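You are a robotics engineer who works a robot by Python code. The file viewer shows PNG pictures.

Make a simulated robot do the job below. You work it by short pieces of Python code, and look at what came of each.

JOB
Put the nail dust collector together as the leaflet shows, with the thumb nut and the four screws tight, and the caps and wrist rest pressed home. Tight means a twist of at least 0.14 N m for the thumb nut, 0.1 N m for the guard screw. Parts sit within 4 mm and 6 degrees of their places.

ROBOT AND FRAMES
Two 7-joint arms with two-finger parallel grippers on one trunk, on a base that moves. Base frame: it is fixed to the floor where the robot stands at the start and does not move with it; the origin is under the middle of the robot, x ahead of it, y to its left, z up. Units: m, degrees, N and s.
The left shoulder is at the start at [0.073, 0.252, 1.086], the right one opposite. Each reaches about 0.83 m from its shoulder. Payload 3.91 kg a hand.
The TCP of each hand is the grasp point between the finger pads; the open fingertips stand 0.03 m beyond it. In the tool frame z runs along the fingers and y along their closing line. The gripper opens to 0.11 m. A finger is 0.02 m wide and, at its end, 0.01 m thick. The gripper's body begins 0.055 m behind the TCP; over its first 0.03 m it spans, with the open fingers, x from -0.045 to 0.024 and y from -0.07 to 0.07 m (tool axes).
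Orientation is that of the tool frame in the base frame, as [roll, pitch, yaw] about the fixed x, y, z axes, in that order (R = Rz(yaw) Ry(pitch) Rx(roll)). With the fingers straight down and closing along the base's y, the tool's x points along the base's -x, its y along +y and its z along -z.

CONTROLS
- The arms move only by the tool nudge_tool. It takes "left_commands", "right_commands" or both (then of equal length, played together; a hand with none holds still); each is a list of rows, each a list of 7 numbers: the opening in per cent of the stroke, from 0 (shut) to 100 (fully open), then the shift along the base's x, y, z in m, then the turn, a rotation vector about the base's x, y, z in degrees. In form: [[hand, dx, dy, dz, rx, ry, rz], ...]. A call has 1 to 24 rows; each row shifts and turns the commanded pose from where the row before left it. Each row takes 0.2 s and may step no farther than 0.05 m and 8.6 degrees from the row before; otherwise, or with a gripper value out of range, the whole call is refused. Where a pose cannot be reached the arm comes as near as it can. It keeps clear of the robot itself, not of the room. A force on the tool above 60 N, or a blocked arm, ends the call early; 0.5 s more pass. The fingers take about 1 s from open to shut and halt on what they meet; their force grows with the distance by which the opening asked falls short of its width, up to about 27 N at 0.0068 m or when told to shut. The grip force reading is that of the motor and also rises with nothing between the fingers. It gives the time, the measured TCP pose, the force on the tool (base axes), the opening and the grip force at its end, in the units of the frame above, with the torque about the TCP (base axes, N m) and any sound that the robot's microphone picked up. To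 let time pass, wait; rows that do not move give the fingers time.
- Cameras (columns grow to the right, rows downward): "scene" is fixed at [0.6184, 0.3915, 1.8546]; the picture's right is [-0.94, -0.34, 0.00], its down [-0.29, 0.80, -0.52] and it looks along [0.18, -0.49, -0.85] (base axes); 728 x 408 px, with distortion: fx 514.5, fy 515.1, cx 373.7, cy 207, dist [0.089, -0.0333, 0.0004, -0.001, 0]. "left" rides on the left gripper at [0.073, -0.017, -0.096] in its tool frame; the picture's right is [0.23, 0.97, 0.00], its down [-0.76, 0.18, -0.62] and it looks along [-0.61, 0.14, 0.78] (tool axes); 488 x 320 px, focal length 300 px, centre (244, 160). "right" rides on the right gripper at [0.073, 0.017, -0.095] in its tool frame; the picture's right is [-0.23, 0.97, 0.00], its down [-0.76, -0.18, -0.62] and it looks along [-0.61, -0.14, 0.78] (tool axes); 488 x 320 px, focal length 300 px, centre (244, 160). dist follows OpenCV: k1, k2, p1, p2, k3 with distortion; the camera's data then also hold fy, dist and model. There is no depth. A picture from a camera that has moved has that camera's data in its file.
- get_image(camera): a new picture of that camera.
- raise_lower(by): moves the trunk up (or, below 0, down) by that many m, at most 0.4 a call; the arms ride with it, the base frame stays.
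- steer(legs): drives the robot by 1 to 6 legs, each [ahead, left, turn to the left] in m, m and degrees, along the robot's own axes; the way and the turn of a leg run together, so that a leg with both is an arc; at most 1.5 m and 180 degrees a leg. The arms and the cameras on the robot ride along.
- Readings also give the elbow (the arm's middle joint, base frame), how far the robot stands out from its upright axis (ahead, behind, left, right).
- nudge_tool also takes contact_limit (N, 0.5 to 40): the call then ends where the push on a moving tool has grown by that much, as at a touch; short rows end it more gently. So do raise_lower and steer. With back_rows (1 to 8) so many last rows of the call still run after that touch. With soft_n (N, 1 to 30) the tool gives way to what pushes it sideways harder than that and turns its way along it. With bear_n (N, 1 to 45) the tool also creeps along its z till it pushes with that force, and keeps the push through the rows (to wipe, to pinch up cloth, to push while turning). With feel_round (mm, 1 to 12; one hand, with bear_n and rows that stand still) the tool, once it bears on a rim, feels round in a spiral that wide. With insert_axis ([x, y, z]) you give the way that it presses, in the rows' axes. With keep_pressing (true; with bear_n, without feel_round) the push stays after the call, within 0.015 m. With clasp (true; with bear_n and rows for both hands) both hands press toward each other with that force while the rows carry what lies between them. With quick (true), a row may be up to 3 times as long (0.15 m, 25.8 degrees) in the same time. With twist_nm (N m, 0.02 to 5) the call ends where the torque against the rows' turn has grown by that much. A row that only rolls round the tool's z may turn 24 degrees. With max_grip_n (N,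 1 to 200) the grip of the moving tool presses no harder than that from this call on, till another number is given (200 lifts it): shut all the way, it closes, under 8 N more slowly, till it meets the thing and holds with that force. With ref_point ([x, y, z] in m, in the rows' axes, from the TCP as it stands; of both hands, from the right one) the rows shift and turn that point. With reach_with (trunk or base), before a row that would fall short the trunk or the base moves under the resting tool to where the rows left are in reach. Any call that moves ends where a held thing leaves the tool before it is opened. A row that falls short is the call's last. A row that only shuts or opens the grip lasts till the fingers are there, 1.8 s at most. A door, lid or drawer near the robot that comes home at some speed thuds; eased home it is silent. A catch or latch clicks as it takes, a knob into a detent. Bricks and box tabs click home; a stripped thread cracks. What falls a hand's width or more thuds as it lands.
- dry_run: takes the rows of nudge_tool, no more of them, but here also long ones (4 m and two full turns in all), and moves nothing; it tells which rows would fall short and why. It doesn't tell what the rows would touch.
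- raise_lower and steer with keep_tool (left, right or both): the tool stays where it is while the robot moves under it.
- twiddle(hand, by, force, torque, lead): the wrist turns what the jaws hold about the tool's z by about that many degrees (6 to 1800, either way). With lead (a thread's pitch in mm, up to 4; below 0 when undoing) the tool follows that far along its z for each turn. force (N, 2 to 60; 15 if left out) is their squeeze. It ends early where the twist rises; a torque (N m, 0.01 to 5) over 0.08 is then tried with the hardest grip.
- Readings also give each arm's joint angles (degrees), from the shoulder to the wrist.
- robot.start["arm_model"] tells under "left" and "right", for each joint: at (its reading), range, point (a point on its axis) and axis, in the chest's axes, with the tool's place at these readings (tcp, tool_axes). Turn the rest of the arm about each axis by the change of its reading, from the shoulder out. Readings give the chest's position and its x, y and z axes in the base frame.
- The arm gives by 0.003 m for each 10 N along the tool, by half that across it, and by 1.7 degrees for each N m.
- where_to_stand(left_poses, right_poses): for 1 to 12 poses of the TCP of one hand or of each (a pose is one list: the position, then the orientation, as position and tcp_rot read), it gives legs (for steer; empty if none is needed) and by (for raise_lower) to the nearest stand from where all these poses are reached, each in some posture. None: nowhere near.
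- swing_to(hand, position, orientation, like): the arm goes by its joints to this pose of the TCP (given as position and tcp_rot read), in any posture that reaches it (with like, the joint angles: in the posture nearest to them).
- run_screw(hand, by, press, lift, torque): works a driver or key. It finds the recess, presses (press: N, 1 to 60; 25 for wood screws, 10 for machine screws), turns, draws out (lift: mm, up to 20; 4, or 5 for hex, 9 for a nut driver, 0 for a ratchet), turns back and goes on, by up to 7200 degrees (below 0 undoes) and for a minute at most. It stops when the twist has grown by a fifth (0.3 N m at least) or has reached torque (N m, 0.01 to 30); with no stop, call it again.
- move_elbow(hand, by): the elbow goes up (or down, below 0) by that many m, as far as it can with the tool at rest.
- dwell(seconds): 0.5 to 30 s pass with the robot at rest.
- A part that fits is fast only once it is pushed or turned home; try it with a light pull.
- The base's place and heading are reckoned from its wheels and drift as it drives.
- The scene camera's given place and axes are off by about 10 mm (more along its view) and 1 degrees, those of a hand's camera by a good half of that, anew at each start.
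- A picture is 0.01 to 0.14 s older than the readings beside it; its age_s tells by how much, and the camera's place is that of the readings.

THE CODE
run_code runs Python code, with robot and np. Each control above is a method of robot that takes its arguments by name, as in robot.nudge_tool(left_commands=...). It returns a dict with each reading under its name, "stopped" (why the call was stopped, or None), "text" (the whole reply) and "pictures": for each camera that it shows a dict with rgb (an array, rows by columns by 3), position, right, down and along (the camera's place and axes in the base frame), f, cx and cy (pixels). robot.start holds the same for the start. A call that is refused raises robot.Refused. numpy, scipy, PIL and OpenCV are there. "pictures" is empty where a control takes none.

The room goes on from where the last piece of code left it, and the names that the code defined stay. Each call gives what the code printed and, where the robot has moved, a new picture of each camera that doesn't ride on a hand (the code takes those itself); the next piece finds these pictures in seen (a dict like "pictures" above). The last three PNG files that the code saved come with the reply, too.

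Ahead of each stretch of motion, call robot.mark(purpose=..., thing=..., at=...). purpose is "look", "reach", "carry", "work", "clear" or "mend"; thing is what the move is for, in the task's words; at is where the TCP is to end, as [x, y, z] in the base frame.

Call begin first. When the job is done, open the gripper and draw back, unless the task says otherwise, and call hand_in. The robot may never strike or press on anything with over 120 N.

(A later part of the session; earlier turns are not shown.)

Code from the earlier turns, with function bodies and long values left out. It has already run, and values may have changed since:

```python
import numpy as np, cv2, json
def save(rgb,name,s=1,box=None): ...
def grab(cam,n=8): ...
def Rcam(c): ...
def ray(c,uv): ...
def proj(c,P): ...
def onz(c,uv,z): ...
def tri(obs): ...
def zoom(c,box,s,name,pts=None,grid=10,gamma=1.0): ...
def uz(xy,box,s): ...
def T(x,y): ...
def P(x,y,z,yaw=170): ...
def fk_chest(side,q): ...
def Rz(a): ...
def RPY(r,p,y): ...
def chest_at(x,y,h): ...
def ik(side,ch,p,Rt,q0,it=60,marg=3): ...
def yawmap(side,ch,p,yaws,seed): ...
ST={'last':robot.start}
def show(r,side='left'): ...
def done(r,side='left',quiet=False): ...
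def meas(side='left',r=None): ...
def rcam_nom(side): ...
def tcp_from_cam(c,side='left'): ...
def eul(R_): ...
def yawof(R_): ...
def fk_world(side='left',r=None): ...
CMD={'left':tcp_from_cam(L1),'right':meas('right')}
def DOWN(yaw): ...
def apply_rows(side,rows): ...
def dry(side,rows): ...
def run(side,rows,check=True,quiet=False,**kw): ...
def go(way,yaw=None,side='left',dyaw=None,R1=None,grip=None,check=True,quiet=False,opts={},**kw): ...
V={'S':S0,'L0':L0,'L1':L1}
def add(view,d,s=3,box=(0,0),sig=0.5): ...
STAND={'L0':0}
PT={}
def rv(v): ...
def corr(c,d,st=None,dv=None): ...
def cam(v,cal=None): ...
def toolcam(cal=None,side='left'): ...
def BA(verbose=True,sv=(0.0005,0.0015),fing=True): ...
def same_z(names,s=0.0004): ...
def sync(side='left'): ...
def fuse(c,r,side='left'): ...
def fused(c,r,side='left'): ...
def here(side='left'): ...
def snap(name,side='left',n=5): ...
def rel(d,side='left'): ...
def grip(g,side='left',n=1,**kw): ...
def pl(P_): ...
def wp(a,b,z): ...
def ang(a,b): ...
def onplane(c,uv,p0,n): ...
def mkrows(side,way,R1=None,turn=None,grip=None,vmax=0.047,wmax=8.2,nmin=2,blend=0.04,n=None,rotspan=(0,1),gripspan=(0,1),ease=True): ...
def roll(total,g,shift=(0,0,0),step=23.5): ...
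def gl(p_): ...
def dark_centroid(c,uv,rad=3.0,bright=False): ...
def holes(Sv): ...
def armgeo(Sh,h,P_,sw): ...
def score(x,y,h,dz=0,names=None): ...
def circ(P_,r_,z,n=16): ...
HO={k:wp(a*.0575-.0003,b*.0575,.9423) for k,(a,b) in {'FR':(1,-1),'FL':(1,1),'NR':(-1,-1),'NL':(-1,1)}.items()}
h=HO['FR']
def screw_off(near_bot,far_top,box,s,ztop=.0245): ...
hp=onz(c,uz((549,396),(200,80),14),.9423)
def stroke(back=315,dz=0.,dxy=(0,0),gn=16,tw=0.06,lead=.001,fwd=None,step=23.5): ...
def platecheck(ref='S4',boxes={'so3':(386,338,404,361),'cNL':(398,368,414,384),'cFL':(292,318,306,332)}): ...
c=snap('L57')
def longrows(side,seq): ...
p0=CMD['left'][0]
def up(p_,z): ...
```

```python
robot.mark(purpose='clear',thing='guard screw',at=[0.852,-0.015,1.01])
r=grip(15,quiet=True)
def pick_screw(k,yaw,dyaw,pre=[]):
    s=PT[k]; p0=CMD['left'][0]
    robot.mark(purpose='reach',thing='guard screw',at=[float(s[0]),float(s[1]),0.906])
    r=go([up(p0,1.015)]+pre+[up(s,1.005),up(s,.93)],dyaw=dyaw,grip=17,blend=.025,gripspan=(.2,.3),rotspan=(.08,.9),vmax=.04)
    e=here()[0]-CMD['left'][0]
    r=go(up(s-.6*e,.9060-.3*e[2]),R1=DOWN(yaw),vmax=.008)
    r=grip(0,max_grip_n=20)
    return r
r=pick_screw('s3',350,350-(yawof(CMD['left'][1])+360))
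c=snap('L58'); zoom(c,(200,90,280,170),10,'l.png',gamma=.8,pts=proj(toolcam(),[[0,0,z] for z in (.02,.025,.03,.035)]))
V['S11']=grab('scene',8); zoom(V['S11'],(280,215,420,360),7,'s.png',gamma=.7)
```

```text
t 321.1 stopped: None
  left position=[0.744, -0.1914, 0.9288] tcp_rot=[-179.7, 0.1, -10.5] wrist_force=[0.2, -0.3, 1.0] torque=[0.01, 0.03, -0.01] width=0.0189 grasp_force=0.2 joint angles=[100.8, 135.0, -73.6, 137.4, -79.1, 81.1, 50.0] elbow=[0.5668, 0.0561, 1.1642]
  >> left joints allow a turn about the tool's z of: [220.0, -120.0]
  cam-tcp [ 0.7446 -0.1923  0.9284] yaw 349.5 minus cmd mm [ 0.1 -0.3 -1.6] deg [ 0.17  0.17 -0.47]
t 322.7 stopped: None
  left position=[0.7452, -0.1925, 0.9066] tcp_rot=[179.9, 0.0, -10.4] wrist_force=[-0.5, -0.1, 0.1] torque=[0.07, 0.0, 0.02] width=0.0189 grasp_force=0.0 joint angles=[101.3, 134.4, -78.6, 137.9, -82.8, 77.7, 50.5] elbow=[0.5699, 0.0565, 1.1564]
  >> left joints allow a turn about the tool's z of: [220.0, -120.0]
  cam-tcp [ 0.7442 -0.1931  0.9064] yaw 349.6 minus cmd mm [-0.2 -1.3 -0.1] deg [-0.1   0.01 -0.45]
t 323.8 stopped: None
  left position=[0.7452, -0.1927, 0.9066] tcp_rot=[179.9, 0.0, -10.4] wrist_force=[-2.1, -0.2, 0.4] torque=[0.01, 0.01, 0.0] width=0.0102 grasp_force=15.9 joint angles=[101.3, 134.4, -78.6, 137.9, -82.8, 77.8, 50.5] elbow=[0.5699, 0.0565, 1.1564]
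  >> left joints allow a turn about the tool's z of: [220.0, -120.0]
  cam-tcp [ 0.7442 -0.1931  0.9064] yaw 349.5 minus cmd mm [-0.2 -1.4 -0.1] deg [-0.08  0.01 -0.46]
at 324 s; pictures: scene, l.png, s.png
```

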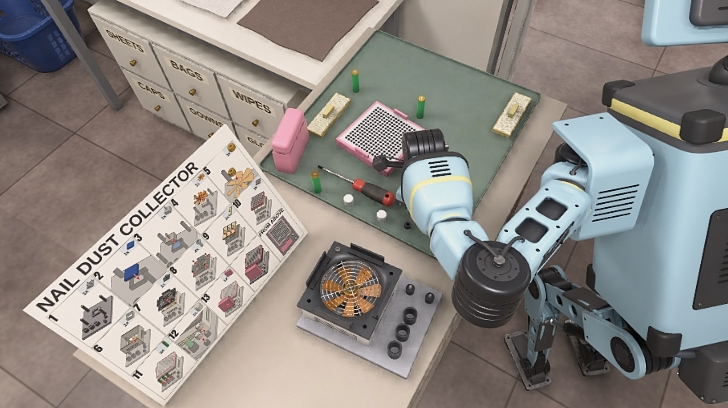

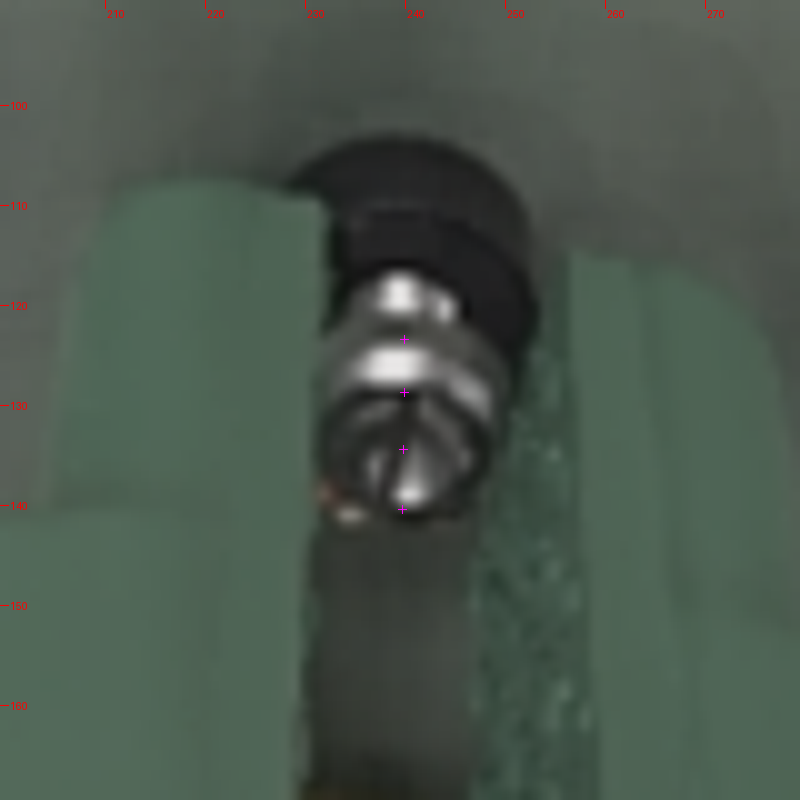

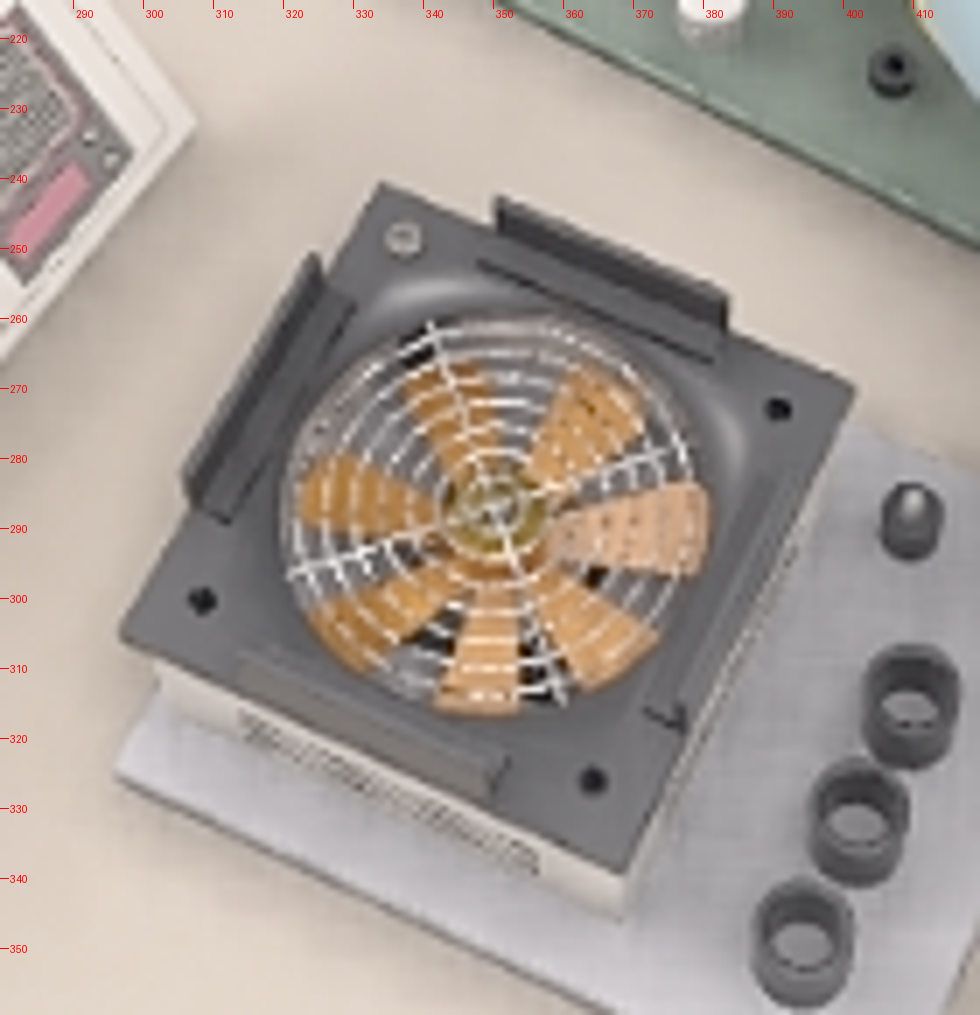

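```python
o=holes(V['S11'])
def to_hole(k,dyaw,pre=[]):
    h=HO[k]; p0=CMD['left'][0]
    robot.mark(purpose='carry',thing='guard screw',at=[float(h[0]),float(h[1]),0.977])
    return go([up(p0,1.018)]+pre+[up(h,1.022),up(h,.994)],dyaw=dyaw,rotspan=(.12,.92),blend=.025,vmax=.035)
r=to_hole('FL',125)
c=snap('L59'); zoom(c,(200,80,280,160),14,'l.png',gamma=.7,pts=proj(c,circ(HO['FL'],.0035,.9423,8)))
```

```text
FR [-3.19  2.67  3.  ]
NR [-0.36  1.32  3.  ]
NL [-0.08  0.96  3.  ]
FL [-0.2   0.65  3.  ]
t 328.7 stopped: None
  left position=[0.8621, 0.1007, 0.9935] tcp_rot=[179.9, 0.1, 114.7] wrist_force=[0.3, -0.4, 0.8] torque=[0.02, 0.0, -0.02] width=0.0102 grasp_force=16.8 joint angles=[96.0, 138.3, -79.1, 76.8, -70.5, 88.1, 111.5] elbow=[0.5547, 0.0558, 1.1838]
  >> left joints allow a turn about the tool's z of: [280.0, -130.0]
  cam-tcp [0.8619 0.1002 0.9937] yaw 114.7 minus cmd mm [-0.2  0.5 -0.3] deg [-0.03 -0.1  -0.33]
at 329 s; pictures: scene, l.png
```

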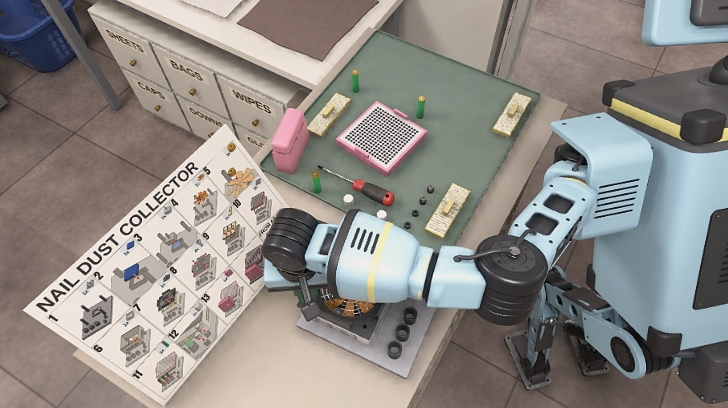

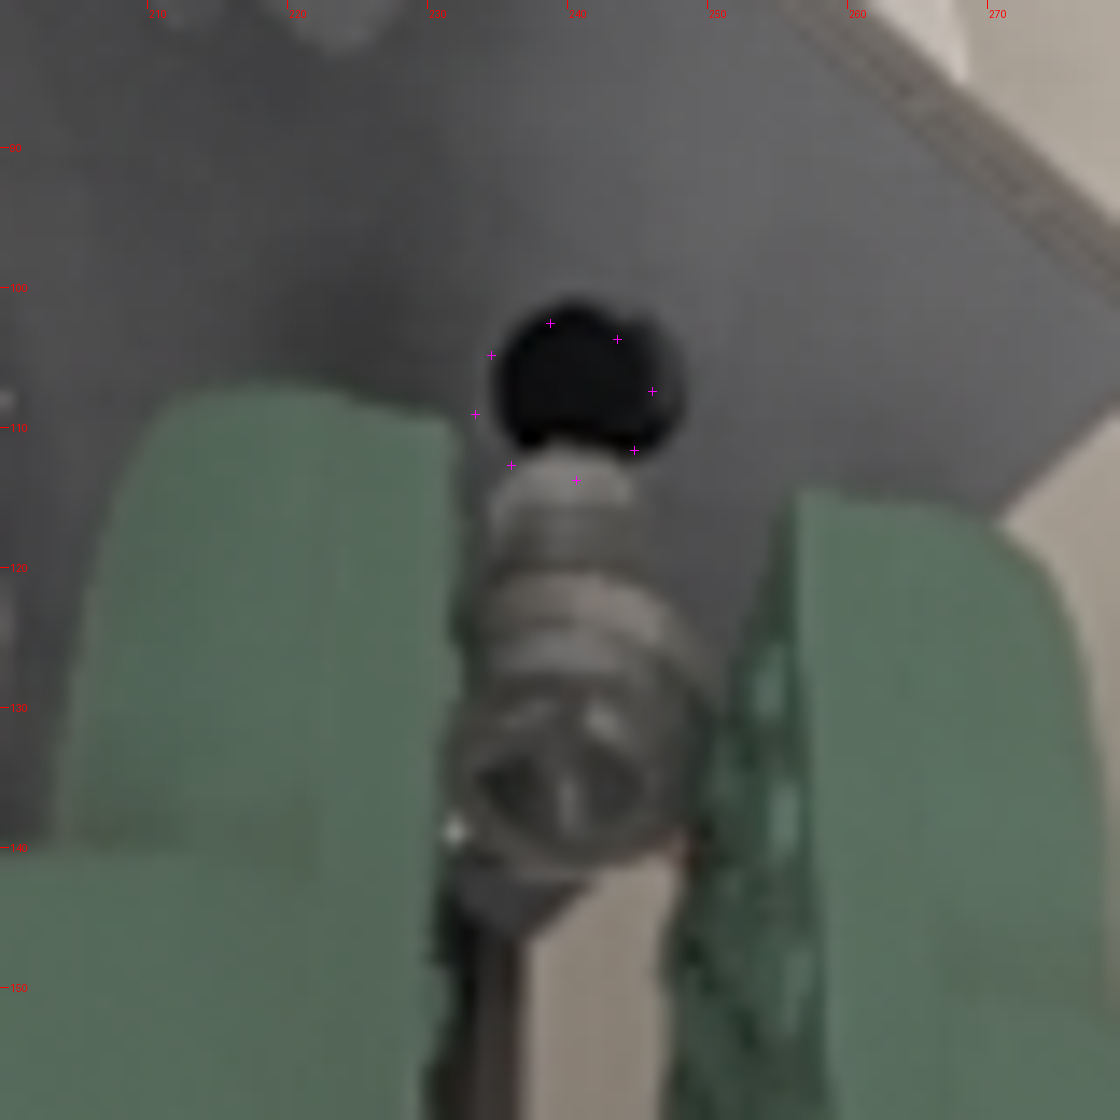

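```python
def insert(c,hole_px,nb,ft,ztop,box=(200,80),s=14,bias=(0,0),gain=1.2):
    so,dd=screw_off(nb,ft,box,s,ztop)
    hp=onz(c,uz(hole_px,box,s),.9423); tp=c['tcp'][0]+c['tcp'][1]@np.r_[so[:2],.041]; d=((hp-tp)[:2]+bias); print('so',so,dd,'hole',hp,pl(hp),'d',d); d=d*gain
    rows=[[0,d[0],d[1],-.002,0,0,0]]+[[0,0,0,-.003,0,0,0]]*2+[[0,0,0,-.002,0,0,0]]*7
    r=run('left',[[float(x) for x in w] for w in rows],contact_limit=2.5)
    return r,hp
r,hp=insert(c,(589,383),(565,570),(565,868),.0252,bias=(-.0002,-.0002))
c=snap('L60'); zoom(c,(200,80,280,160),10,'l.png',gamma=.6,pts=proj(c,circ(hp,.0035,.9423,8)))
```

```text
so [ 0.0004 -0.0001  0.0274] 0.010207041019804828 hole [0.8623 0.101  0.9423] [0.0573 0.0588 0.9423] d [0.0004 0.0003]
t 331.1 stopped: stopped in row 9 (left hand): the force on the tool changed by as much as was asked; the commanded pose now lies on the row's line, as far along as the tool got
  left position=[0.8622, 0.0999, 0.9782] tcp_rot=[179.9, 0.1, 114.7] wrist_force=[0.1, -0.6, 0.5] torque=[-0.01, 0.01, -0.02] width=0.0102 grasp_force=15.9 joint angles=[97.9, 138.0, -81.1, 77.7, -71.8, 86.8, 112.1] elbow=[0.5591, 0.0585, 1.1729]
  >> left joints allow a turn about the tool's z of: [280.0, -130.0] | stopped in row 9 (left hand): the force on the tool changed by as much as was asked; the commanded pose now lies on the row's line, as far along as the tool got
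  cam-tcp [0.8627 0.0994 0.9771] yaw 114.6 minus cmd mm [ 0.2 -0.6  5.1] deg [-0.02 -0.12 -0.38]
at 331 s; pictures: scene, l.png
```

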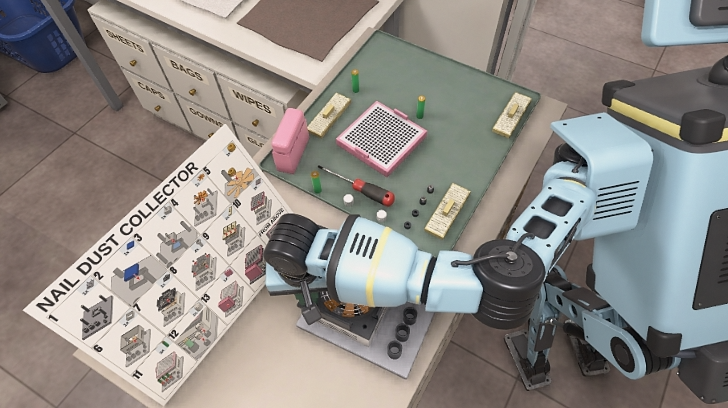

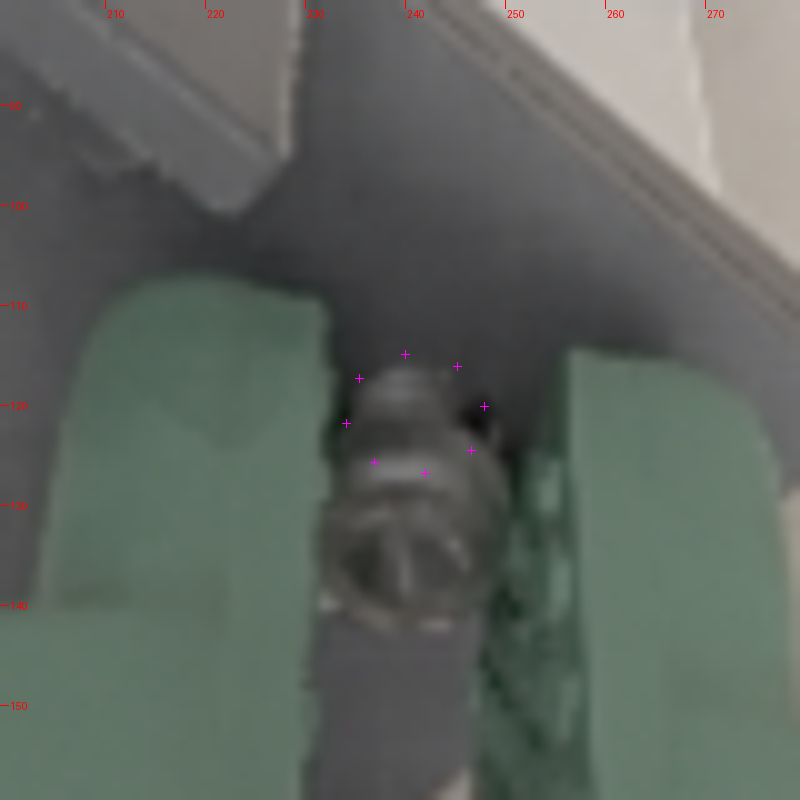

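```python
robot.mark(purpose='work',thing='guard screw',at=[0.862,0.100,0.976])
r=run('left',roll(-270,0),bear_n=2.5,twist_nm=0.09)
c=snap('L61'); zoom(c,(200,80,280,160),8,'l.png',gamma=.6,pts=proj(c,circ(hp,.0035,.9423,8)))
```

```text
t 334.8 stopped: None
  left position=[0.8619, 0.0993, 0.9749] tcp_rot=[180.0, 0.2, -155.5] wrist_force=[-1.9, -0.1, 1.6] torque=[0.0, 0.05, 0.01] width=0.0102 grasp_force=15.6 joint angles=[106.3, 136.8, -78.7, 77.7, -79.7, 93.2, -156.2] elbow=[0.5543, 0.0648, 1.1428]
  >> left joints allow a turn about the tool's z of: [10.0, -360.0]
  cam-tcp [0.8619 0.0996 0.9754] yaw 204.6 minus cmd mm [-0.8  0.2 -1.7] deg [-0.07 -0.1  -0.06]
at 335 s; pictures: scene, l.png
```

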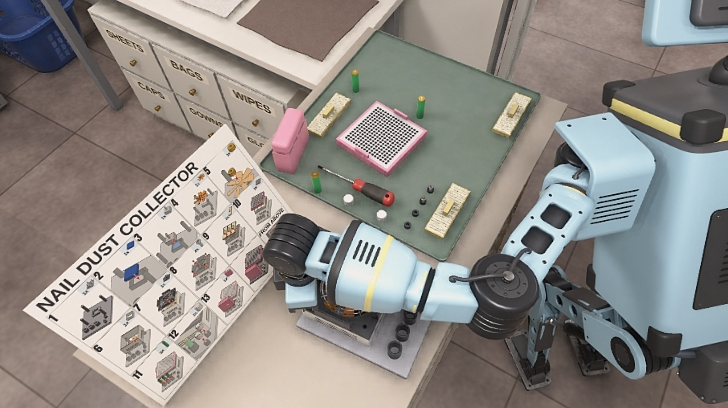

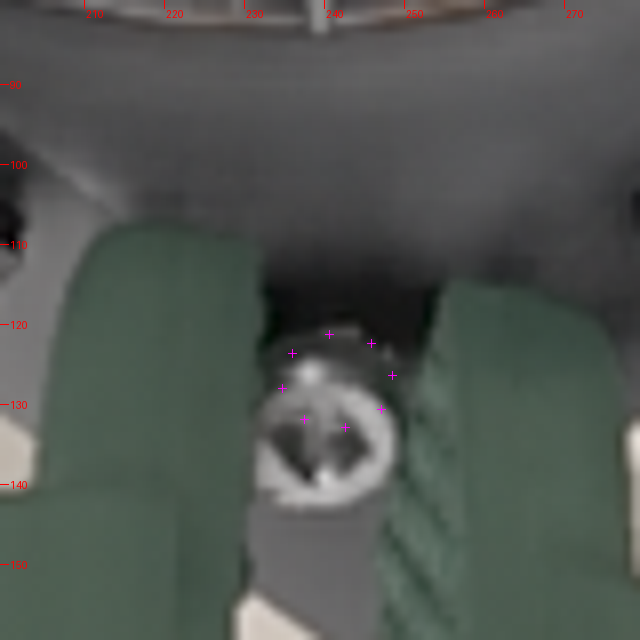

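```python
robot.mark(purpose='clear',thing='guard screw',at=[0.862,0.1,1.01])
r=grip(15,quiet=True)
CMD['left']=(CMD['left'][0]+[0,0,-.001],CMD['left'][1])
r=pick_screw('s2',350,350-yawof(CMD['left'][1]),pre=[[.80,-.09,1.015]])
c=snap('L62'); zoom(c,(200,90,280,170),10,'l.png',gamma=.8,pts=proj(toolcam(),[[0,0,z] for z in (.02,.025,.03,.035)]))
V['S12']=grab('scene',8); zoom(V['S12'],(280,215,420,360),7,'s.png',gamma=.7); o=holes(V['S12'])
```

```text
t 341.2 stopped: None
  left position=[0.7383, -0.2268, 0.9307] tcp_rot=[-180.0, 0.1, -10.0] wrist_force=[-0.3, -0.8, -0.2] torque=[-0.02, 0.04, -0.01] width=0.0191 grasp_force=0.0 joint angles=[88.4, 131.7, -66.3, 139.5, -77.2, 73.5, 57.4] elbow=[0.5993, 0.0346, 1.205]
  >> left joints allow a turn about the tool's z of: [230.0, -120.0]
  cam-tcp [ 0.7385 -0.2278  0.9314] yaw 350.1 minus cmd mm [ 0.6 -0.2  1.4] deg [ 0.1  -0.03  0.06]
t 342.8 stopped: None
  left position=[0.7386, -0.2271, 0.9053] tcp_rot=[-180.0, 0.2, -10.0] wrist_force=[0.3, 0.6, 0.2] torque=[-0.01, 0.0, -0.02] width=0.0191 grasp_force=0.0 joint angles=[87.1, 130.2, -70.7, 139.8, -81.6, 69.5, 58.8] elbow=[0.6083, 0.0311, 1.2006]
  >> left joints allow a turn about the tool's z of: [230.0, -110.0]
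  cam-tcp [ 0.7391 -0.2274  0.9058] yaw 350.1 minus cmd mm [ 1.6 -0.   0.3] deg [0.11 0.15 0.07]
t 344.4 stopped: None
  left position=[0.7385, -0.2271, 0.9052] tcp_rot=[-180.0, 0.2, -10.0] wrist_force=[0.1, -0.1, -1.2] torque=[-0.02, 0.02, 0.0] width=0.0102 grasp_force=16.4 joint angles=[87.1, 130.2, -70.7, 139.9, -81.6, 69.4, 58.8] elbow=[0.6083, 0.0311, 1.2006]
  >> left joints allow a turn about the tool's z of: [230.0, -110.0]
  cam-tcp [ 0.739  -0.2275  0.9058] yaw 350.1 minus cmd mm [ 1.4 -0.1  0.2] deg [0.09 0.15 0.05]
FR [-2.37  3.35  3.  ]
NR [-0.1   1.46  3.  ]
NL [-0.12  1.16  3.  ]
FL [-1.45  2.76  3.  ]
at 344 s; pictures: scene, l.png, s.png
```

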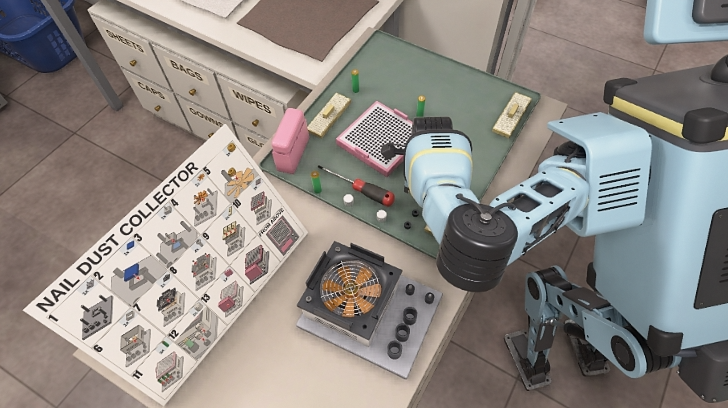

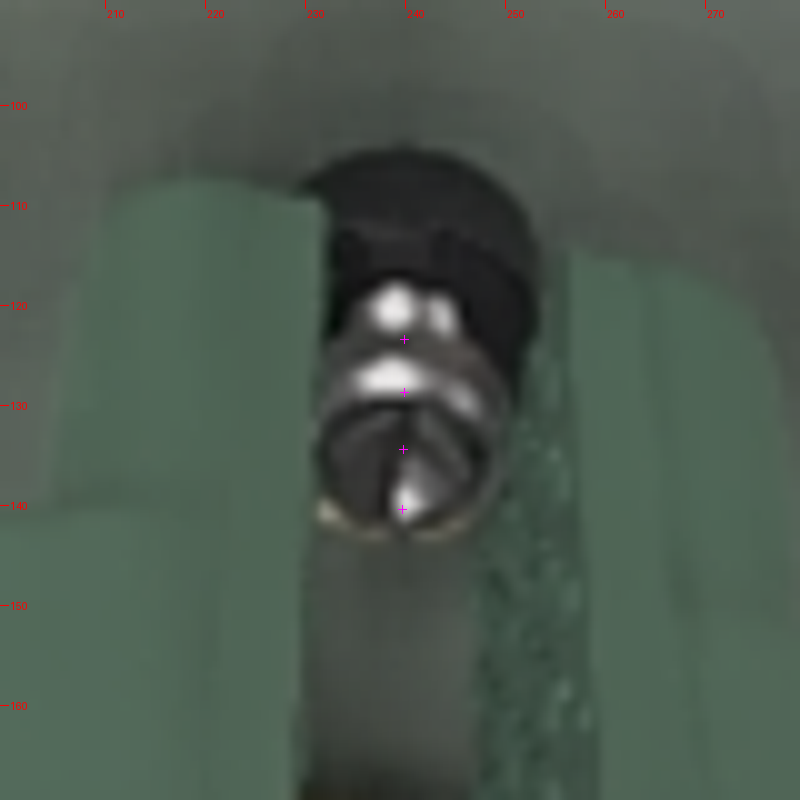

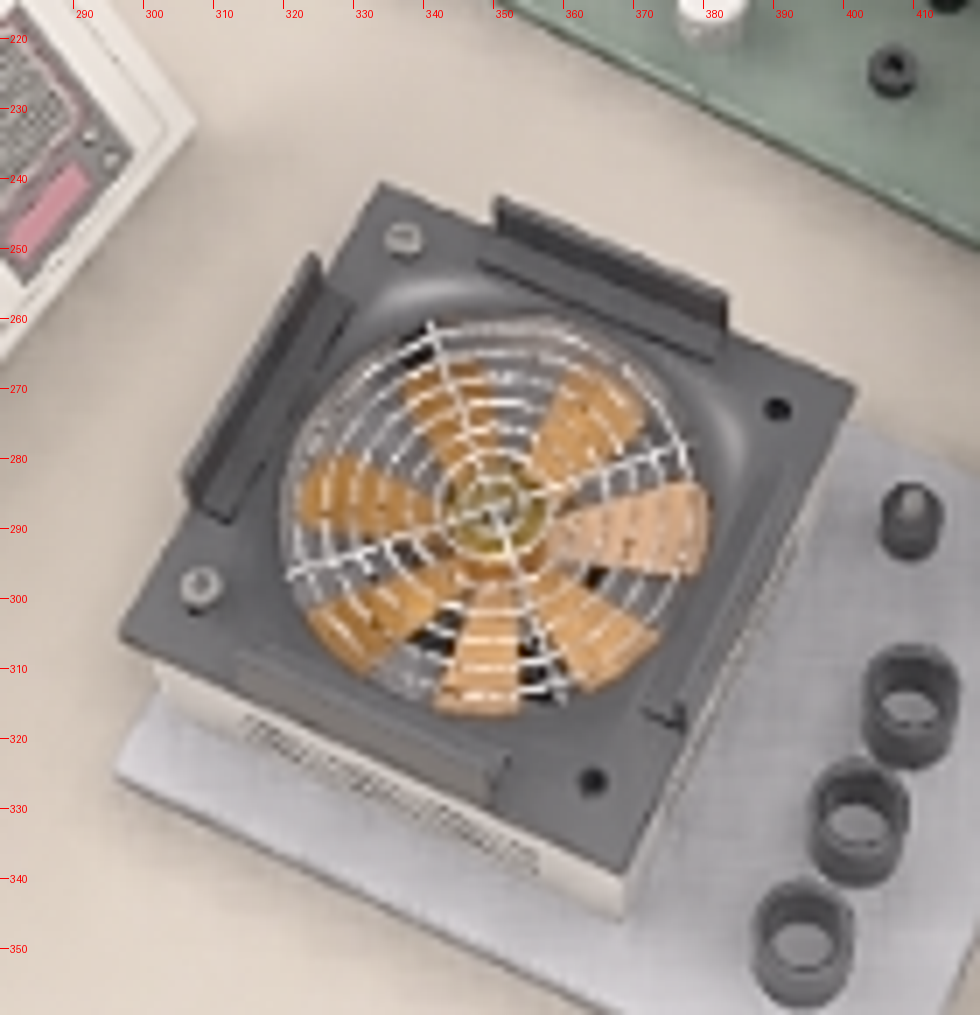

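```python
p0=CMD['left'][0]
robot.mark(purpose='carry',thing='guard screw',at=[0.738,-0.005,0.977])
r=go([up(p0,.99),[.77,-.13,1.0]],blend=.03,vmax=.03)
c=snap('L63'); zoom(c,(0,0,488,320),3,'l.png',grid=20,pts=proj(c,[PT[k] for k in ['s1','s2','s3','s4','cap2','pin1','pin2','so1','so2','so3','cNR']]))
def legs_to(goal,n=2):
    x,y,h=ST['last']['robot x, y, heading']; D=(np.array(goal[:2])-[x,y])/n; th=(goal[2]-h)/n; L=[]
    for i in range(n):
        k=1 if abs(th)<1e-6 else (np.radians(th)/2)/np.sin(np.radians(th)/2)
        v=k*(Rz(-(h+th*i+th/2))[:2,:2]@D); L.append([float(v[0]),float(v[1]),float(th)])
    return L
print(legs_to((.268,-.095,-5)))
```

```text
t 346.9 stopped: None
  left position=[0.769, -0.1301, 1.0021] tcp_rot=[-179.8, 0.0, -9.8] wrist_force=[-0.4, 0.4, 0.3] torque=[-0.01, -0.01, 0.0] width=0.0102 grasp_force=16.3 joint angles=[103.3, 140.6, -65.8, 125.7, -71.7, 92.4, 35.4] elbow=[0.5357, 0.0656, 1.1687]
  >> left joints allow a turn about the tool's z of: [210.0, -140.0]
  cam-tcp [ 0.7703 -0.1303  1.0019] yaw 350.2 minus cmd mm [ 0.3 -0.3  1.9] deg [ 0.16 -0.01  0.17]
[[-0.06153317335068375, 0.1032845927551502, 26.05], [-0.009924110270388987, 0.11981465085098601, 26.05]]
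at 347 s; pictures: scene, l.png
```

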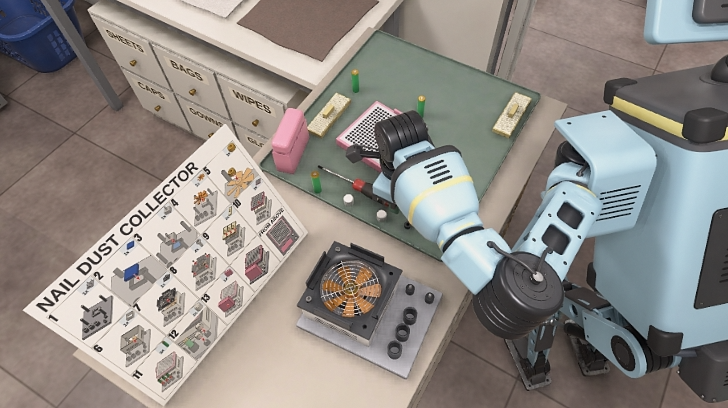

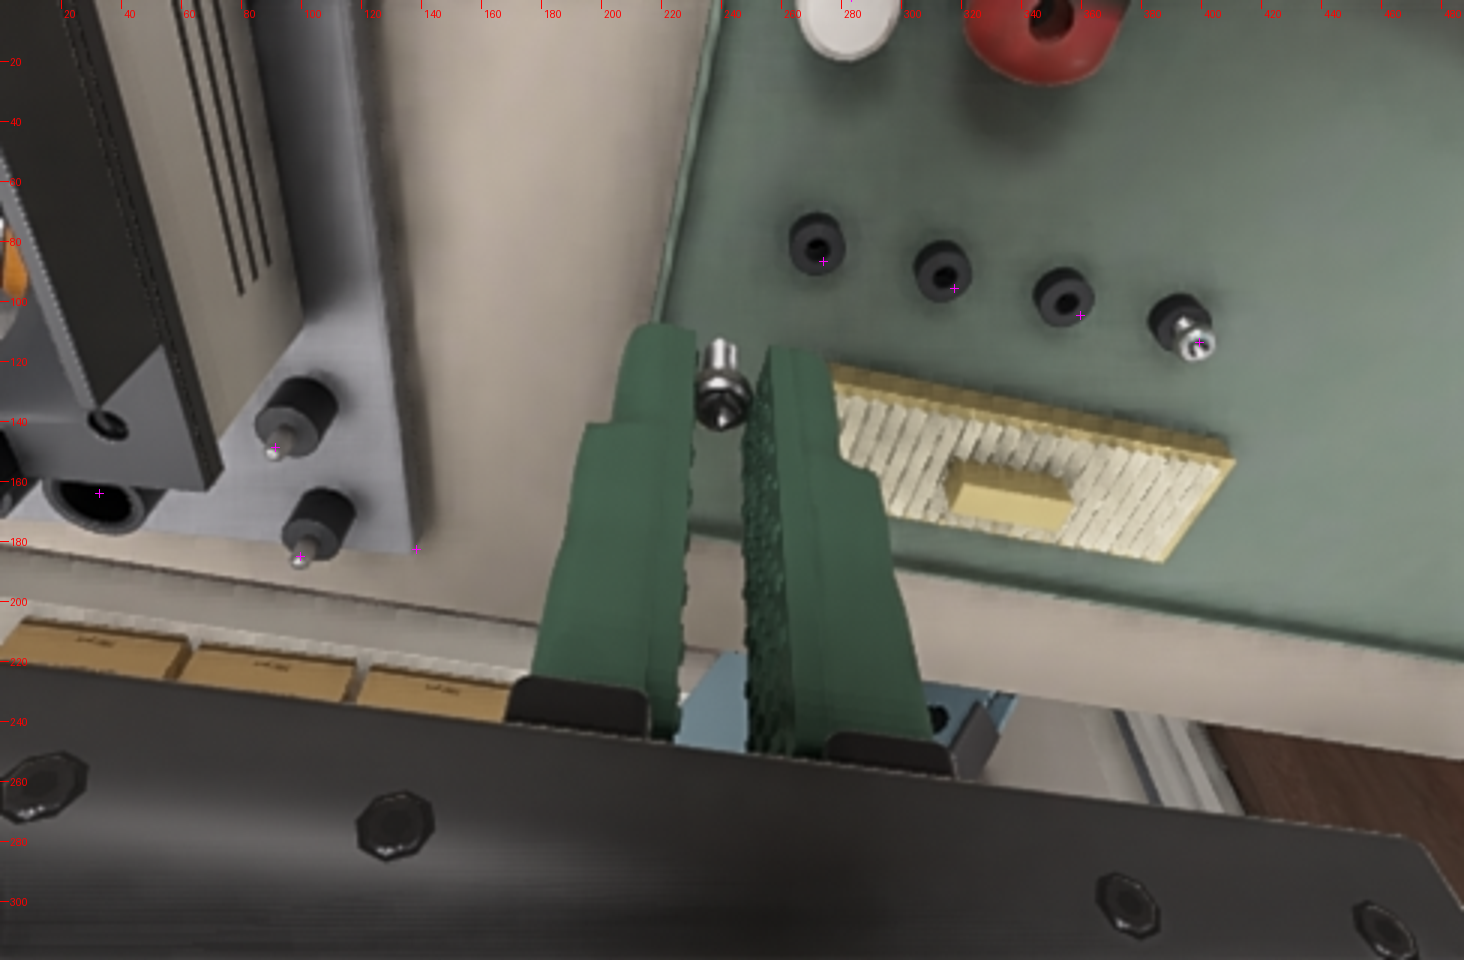

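```python
r=done(robot.steer(legs=legs_to((.268,-.095,-5)),keep_tool='left'),'both'); print(r['robot x, y, heading'],r['chest position'])
V['L64']=fused(grab('left',5),r); c=cam(V['L64']); zoom(c,(0,0,488,320),3,'l.png',grid=20,pts=proj(c,[PT[k] for k in ['s1','s2','s3','s4','cap2','pin1','pin2','so1','so2','so3','cNR']]))
```

```text
t 355.0 stopped: None
  left position=[0.7696, -0.1326, 1.0011] tcp_rot=[-179.9, -0.3, -10.2] wrist_force=[-0.3, -0.2, 0.0] torque=[-0.01, -0.01, 0.02] width=0.0102 grasp_force=16.4 joint angles=[118.0, 8.7, -67.5, 85.9, -94.9, 111.7, 70.6] elbow=[0.695, 0.1463, 1.0809]
  right position=[0.5748, -0.392, 1.2075] tcp_rot=[180.0, 0.0, 174.8] wrist_force=[-1.0, 0.3, -1.2] torque=[0.0, 0.01, 0.01] width=0.1101 grasp_force=0.1 joint angles=[28.0, 135.7, 40.8, 111.9, 145.7, -97.0, 44.3] elbow=[0.3333, -0.5673, 1.3352]
[0.2719, -0.0944, -5.1] [0.3212, -0.0961, 1.0955]
at 355 s; pictures: scene, l.png
```

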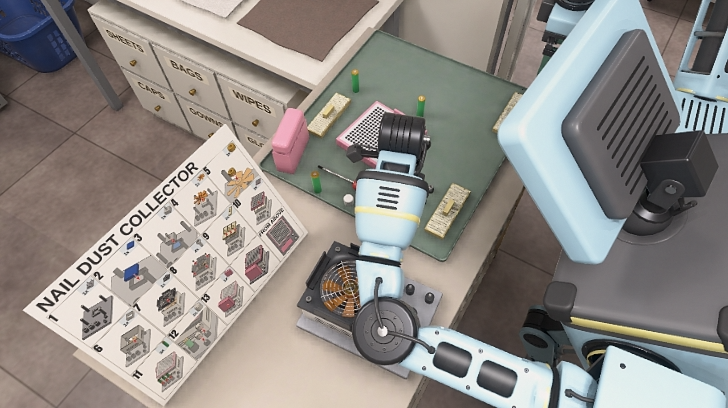

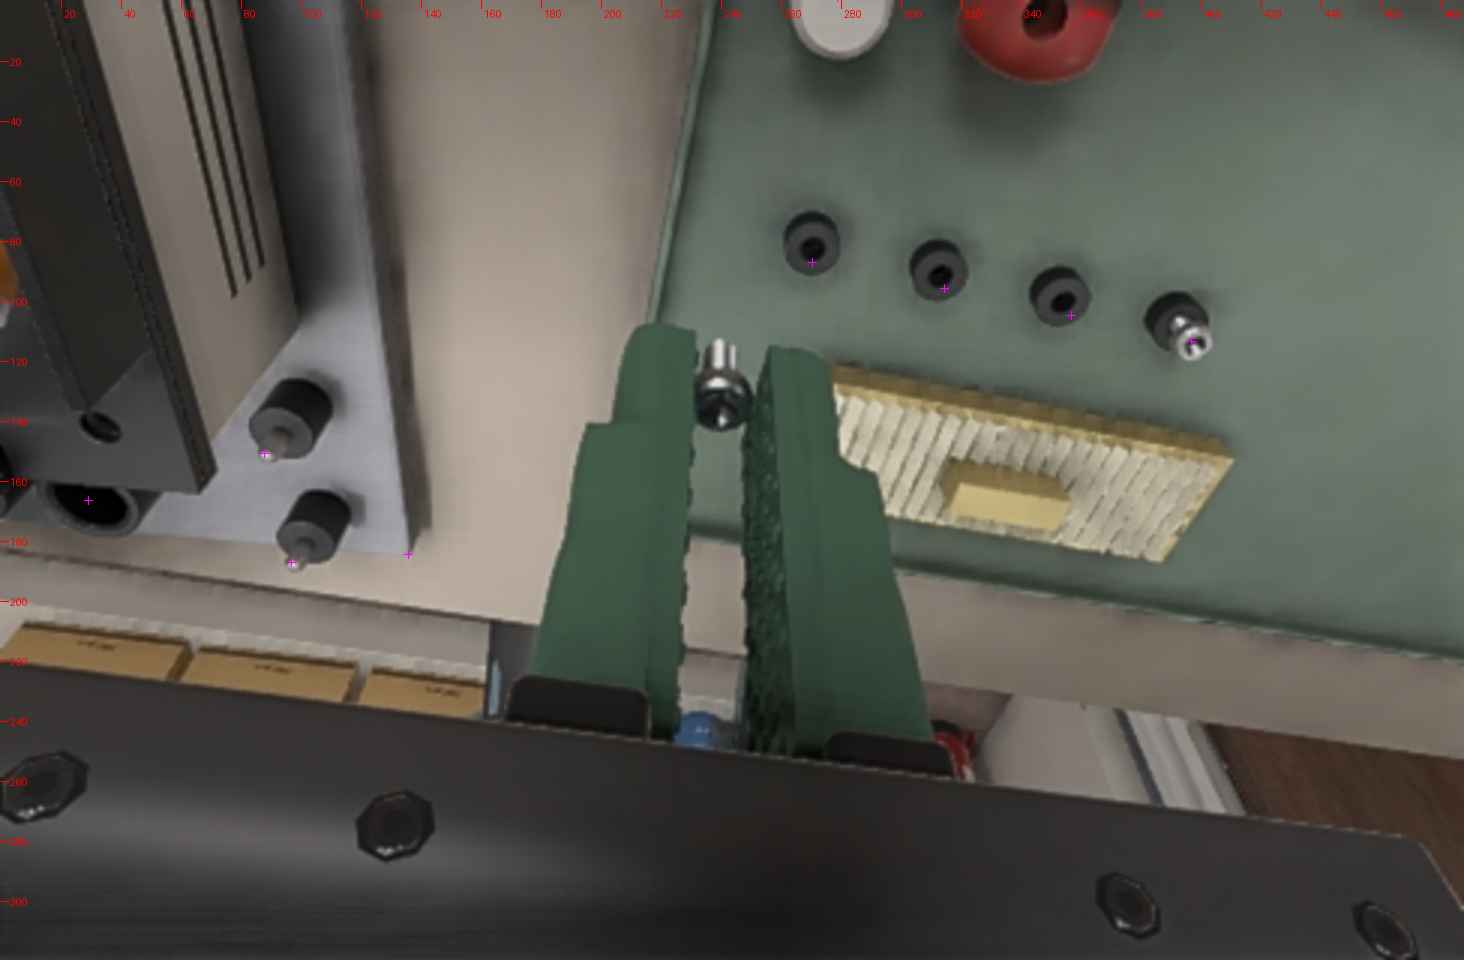

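```python
CURST=2; STAND['L64']=2
DM=np.array([0,-.001,0])
CMD['left']=(here()[0]+[0,.0005,0],DOWN(350)); CMD['right']=meas('right')
HO['NL']=wp(-.0575,.0575+.0008,.9423)+DM; HO['NR']=wp(-.0575,-.0575+.001,.9423)+DM
h=HO['NL']
r=go([[.765,-.085,1.022],up(h,1.022),up(h,.994)],dyaw=110,blend=.025,vmax=.035)
c=snap('L65'); zoom(c,(200,80,280,160),14,'l.png',gamma=.6,pts=proj(c,circ(HO['NL'],.0035,.9423,8)))
```

```text
t 358.7 stopped: None
  left position=[0.7477, 0.1094, 0.9953] tcp_rot=[-179.9, -0.3, 99.6] wrist_force=[-0.5, 0.2, -0.8] torque=[0.04, 0.01, 0.01] width=0.0102 grasp_force=15.9 joint angles=[133.9, 52.1, -88.5, 113.2, -77.9, 98.0, 166.8] elbow=[0.6028, 0.3744, 1.1353]
  >> left joints allow a turn about the tool's z of: [340.0, 0.0]
  cam-tcp [0.7481 0.1094 0.9948] yaw 99.6 minus cmd mm [ 0.3 -0.   0.8] deg [ 0.32  0.13 -0.37]
at 359 s; pictures: scene, l.png
```

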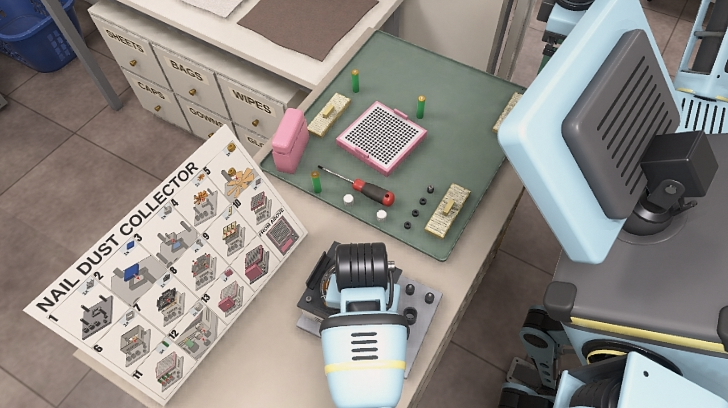

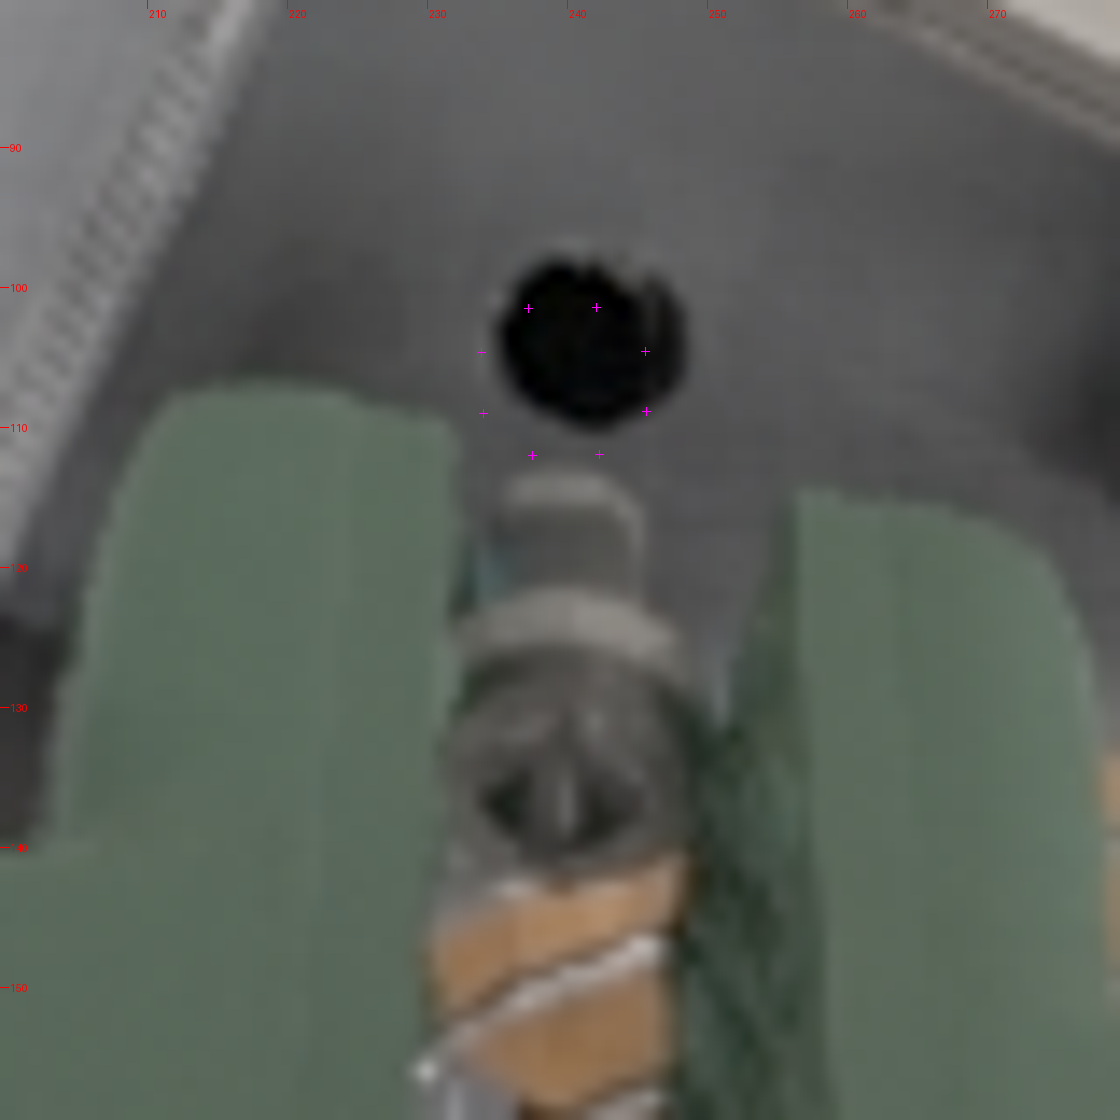

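```python
r,hp=insert(c,(591,343),(563,588),(563,888),.0246,bias=(-.0002,-.0005),gain=1.15)
c=snap('L66'); zoom(c,(200,80,280,160),10,'l.png',gamma=.6,pts=proj(c,circ(hp,.0035,.9423,8)))
```

```text
so [ 0.     -0.0001  0.0268] 0.010292026274024646 hole [0.7482 0.1115 0.9423] [-0.0572  0.0593  0.9423] d [0.     0.0013]
t 361.2 stopped: stopped in row 10 (left hand): the force on the tool changed by as much as was asked; the commanded pose now lies on the row's line, as far along as the tool got
  left position=[0.7473, 0.1103, 0.9769] tcp_rot=[-179.9, -0.3, 99.6] wrist_force=[-0.4, -0.2, 1.1] torque=[0.0, 0.06, 0.02] width=0.0102 grasp_force=16.0 joint angles=[132.0, 52.8, -89.2, 114.2, -79.8, 96.3, 166.8] elbow=[0.604, 0.3812, 1.129]
  >> left joints allow a turn about the tool's z of: [340.0, 0.0] | stopped in row 10 (left hand): the force on the tool changed by as much as was asked; the commanded pose now lies on the row's line, as far along as the tool got
  cam-tcp [0.748  0.1103 0.9763] yaw 99.6 minus cmd mm [ 0.1 -0.6  4.3] deg [ 0.28  0.14 -0.37]
at 361 s; pictures: scene, l.png
```

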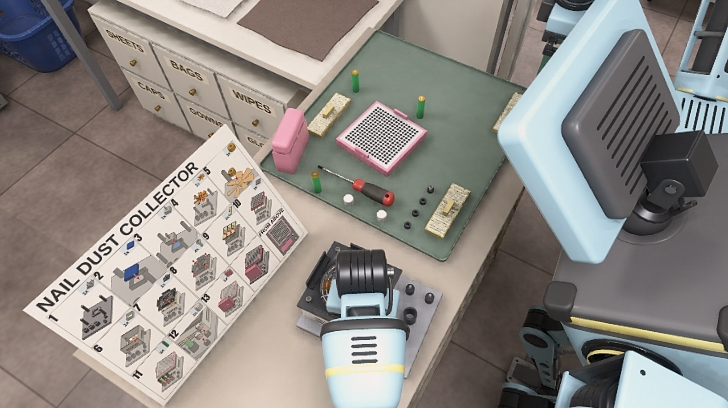

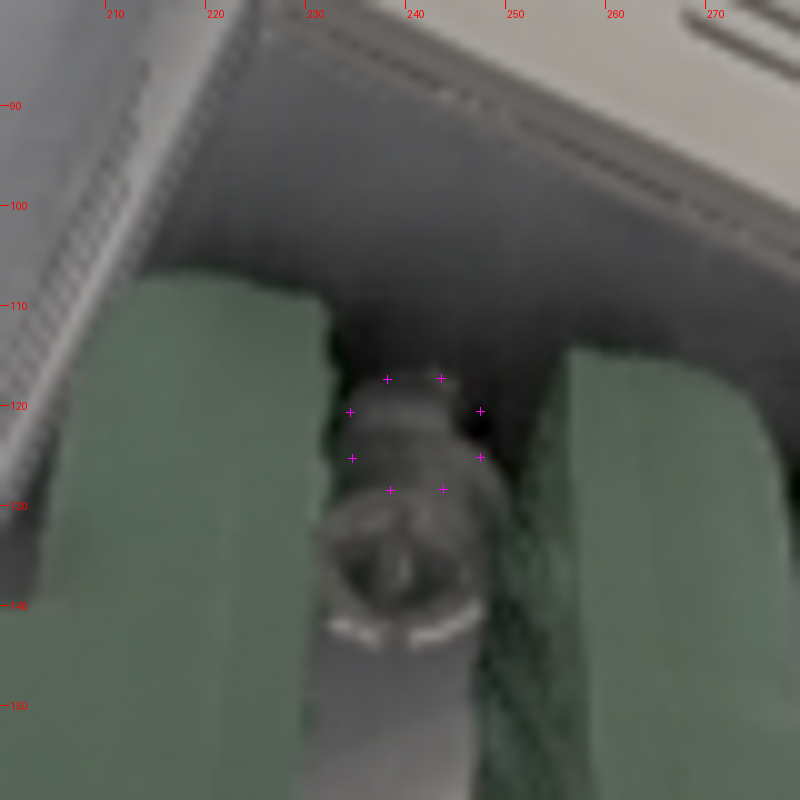

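```python
robot.mark(purpose='work',thing='guard screw',at=[0.748,0.110,0.975])
r=run('left',roll(-320,0),bear_n=2.5,twist_nm=0.09)
c=snap('L67'); zoom(c,(200,80,280,160),8,'l0.png',gamma=.6,pts=proj(c,circ(hp,.0035,.9423,8)))
assert not r['stopped']
robot.mark(purpose='clear',thing='guard screw',at=[0.748,0.11,1.01])
r=grip(15,quiet=True)
CMD['left']=(CMD['left'][0]+[0,0,-.001],CMD['left'][1])
s=PT['s1']+DM; p0=CMD['left'][0]
robot.mark(purpose='reach',thing='guard screw',at=[float(s[0]),float(s[1]),0.906])
r=go([up(p0,1.018),[.735,-.12,1.012],up(s,1.0),up(s,.96)],dyaw=350-yawof(CMD['left'][1]),grip=17,blend=.025,gripspan=(.2,.3),rotspan=(.05,.95),vmax=.04,wmax=8.5)
c=snap('L68'); zoom(c,(160,40,320,180),7,'l.png',gamma=.8,pts=proj(c,[PT[k]+DM for k in ['s1','s2']]))
```

```text
t 365.5 stopped: None
  left position=[0.7488, 0.111, 0.9758] tcp_rot=[-179.8, -0.5, 139.9] wrist_force=[-3.2, -1.3, 2.9] torque=[-0.02, 0.09, -0.01] width=0.0102 grasp_force=16.4 joint angles=[115.3, 50.8, -68.7, 114.0, -85.9, 107.3, -151.8] elbow=[0.6119, 0.3725, 1.0735]
  >> left joints allow a turn about the tool's z of: [20.0, -320.0]
  cam-tcp [0.7485 0.1111 0.9757] yaw 139.9 minus cmd mm [ 0.5  0.8 -0.7] deg [0.03 0.18 0.22]
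t 373.3 stopped: None
  left position=[0.7319, -0.2637, 0.9606] tcp_rot=[-180.0, -0.3, -9.8] wrist_force=[0.0, -0.3, -0.4] torque=[0.0, -0.01, -0.01] width=0.019 grasp_force=0.1 joint angles=[136.7, -10.4, -98.9, 69.0, -71.3, 84.9, 72.8] elbow=[0.6582, 0.0356, 1.1667]
  >> left joints allow a turn about the tool's z of: [240.0, -20.0]
  cam-tcp [ 0.7315 -0.2649  0.9604] yaw 350.3 minus cmd mm [ 0.5 -1.2  0.4] deg [-0.08  0.27  0.29]
at 373 s; pictures: scene, l0.png, l.png
```

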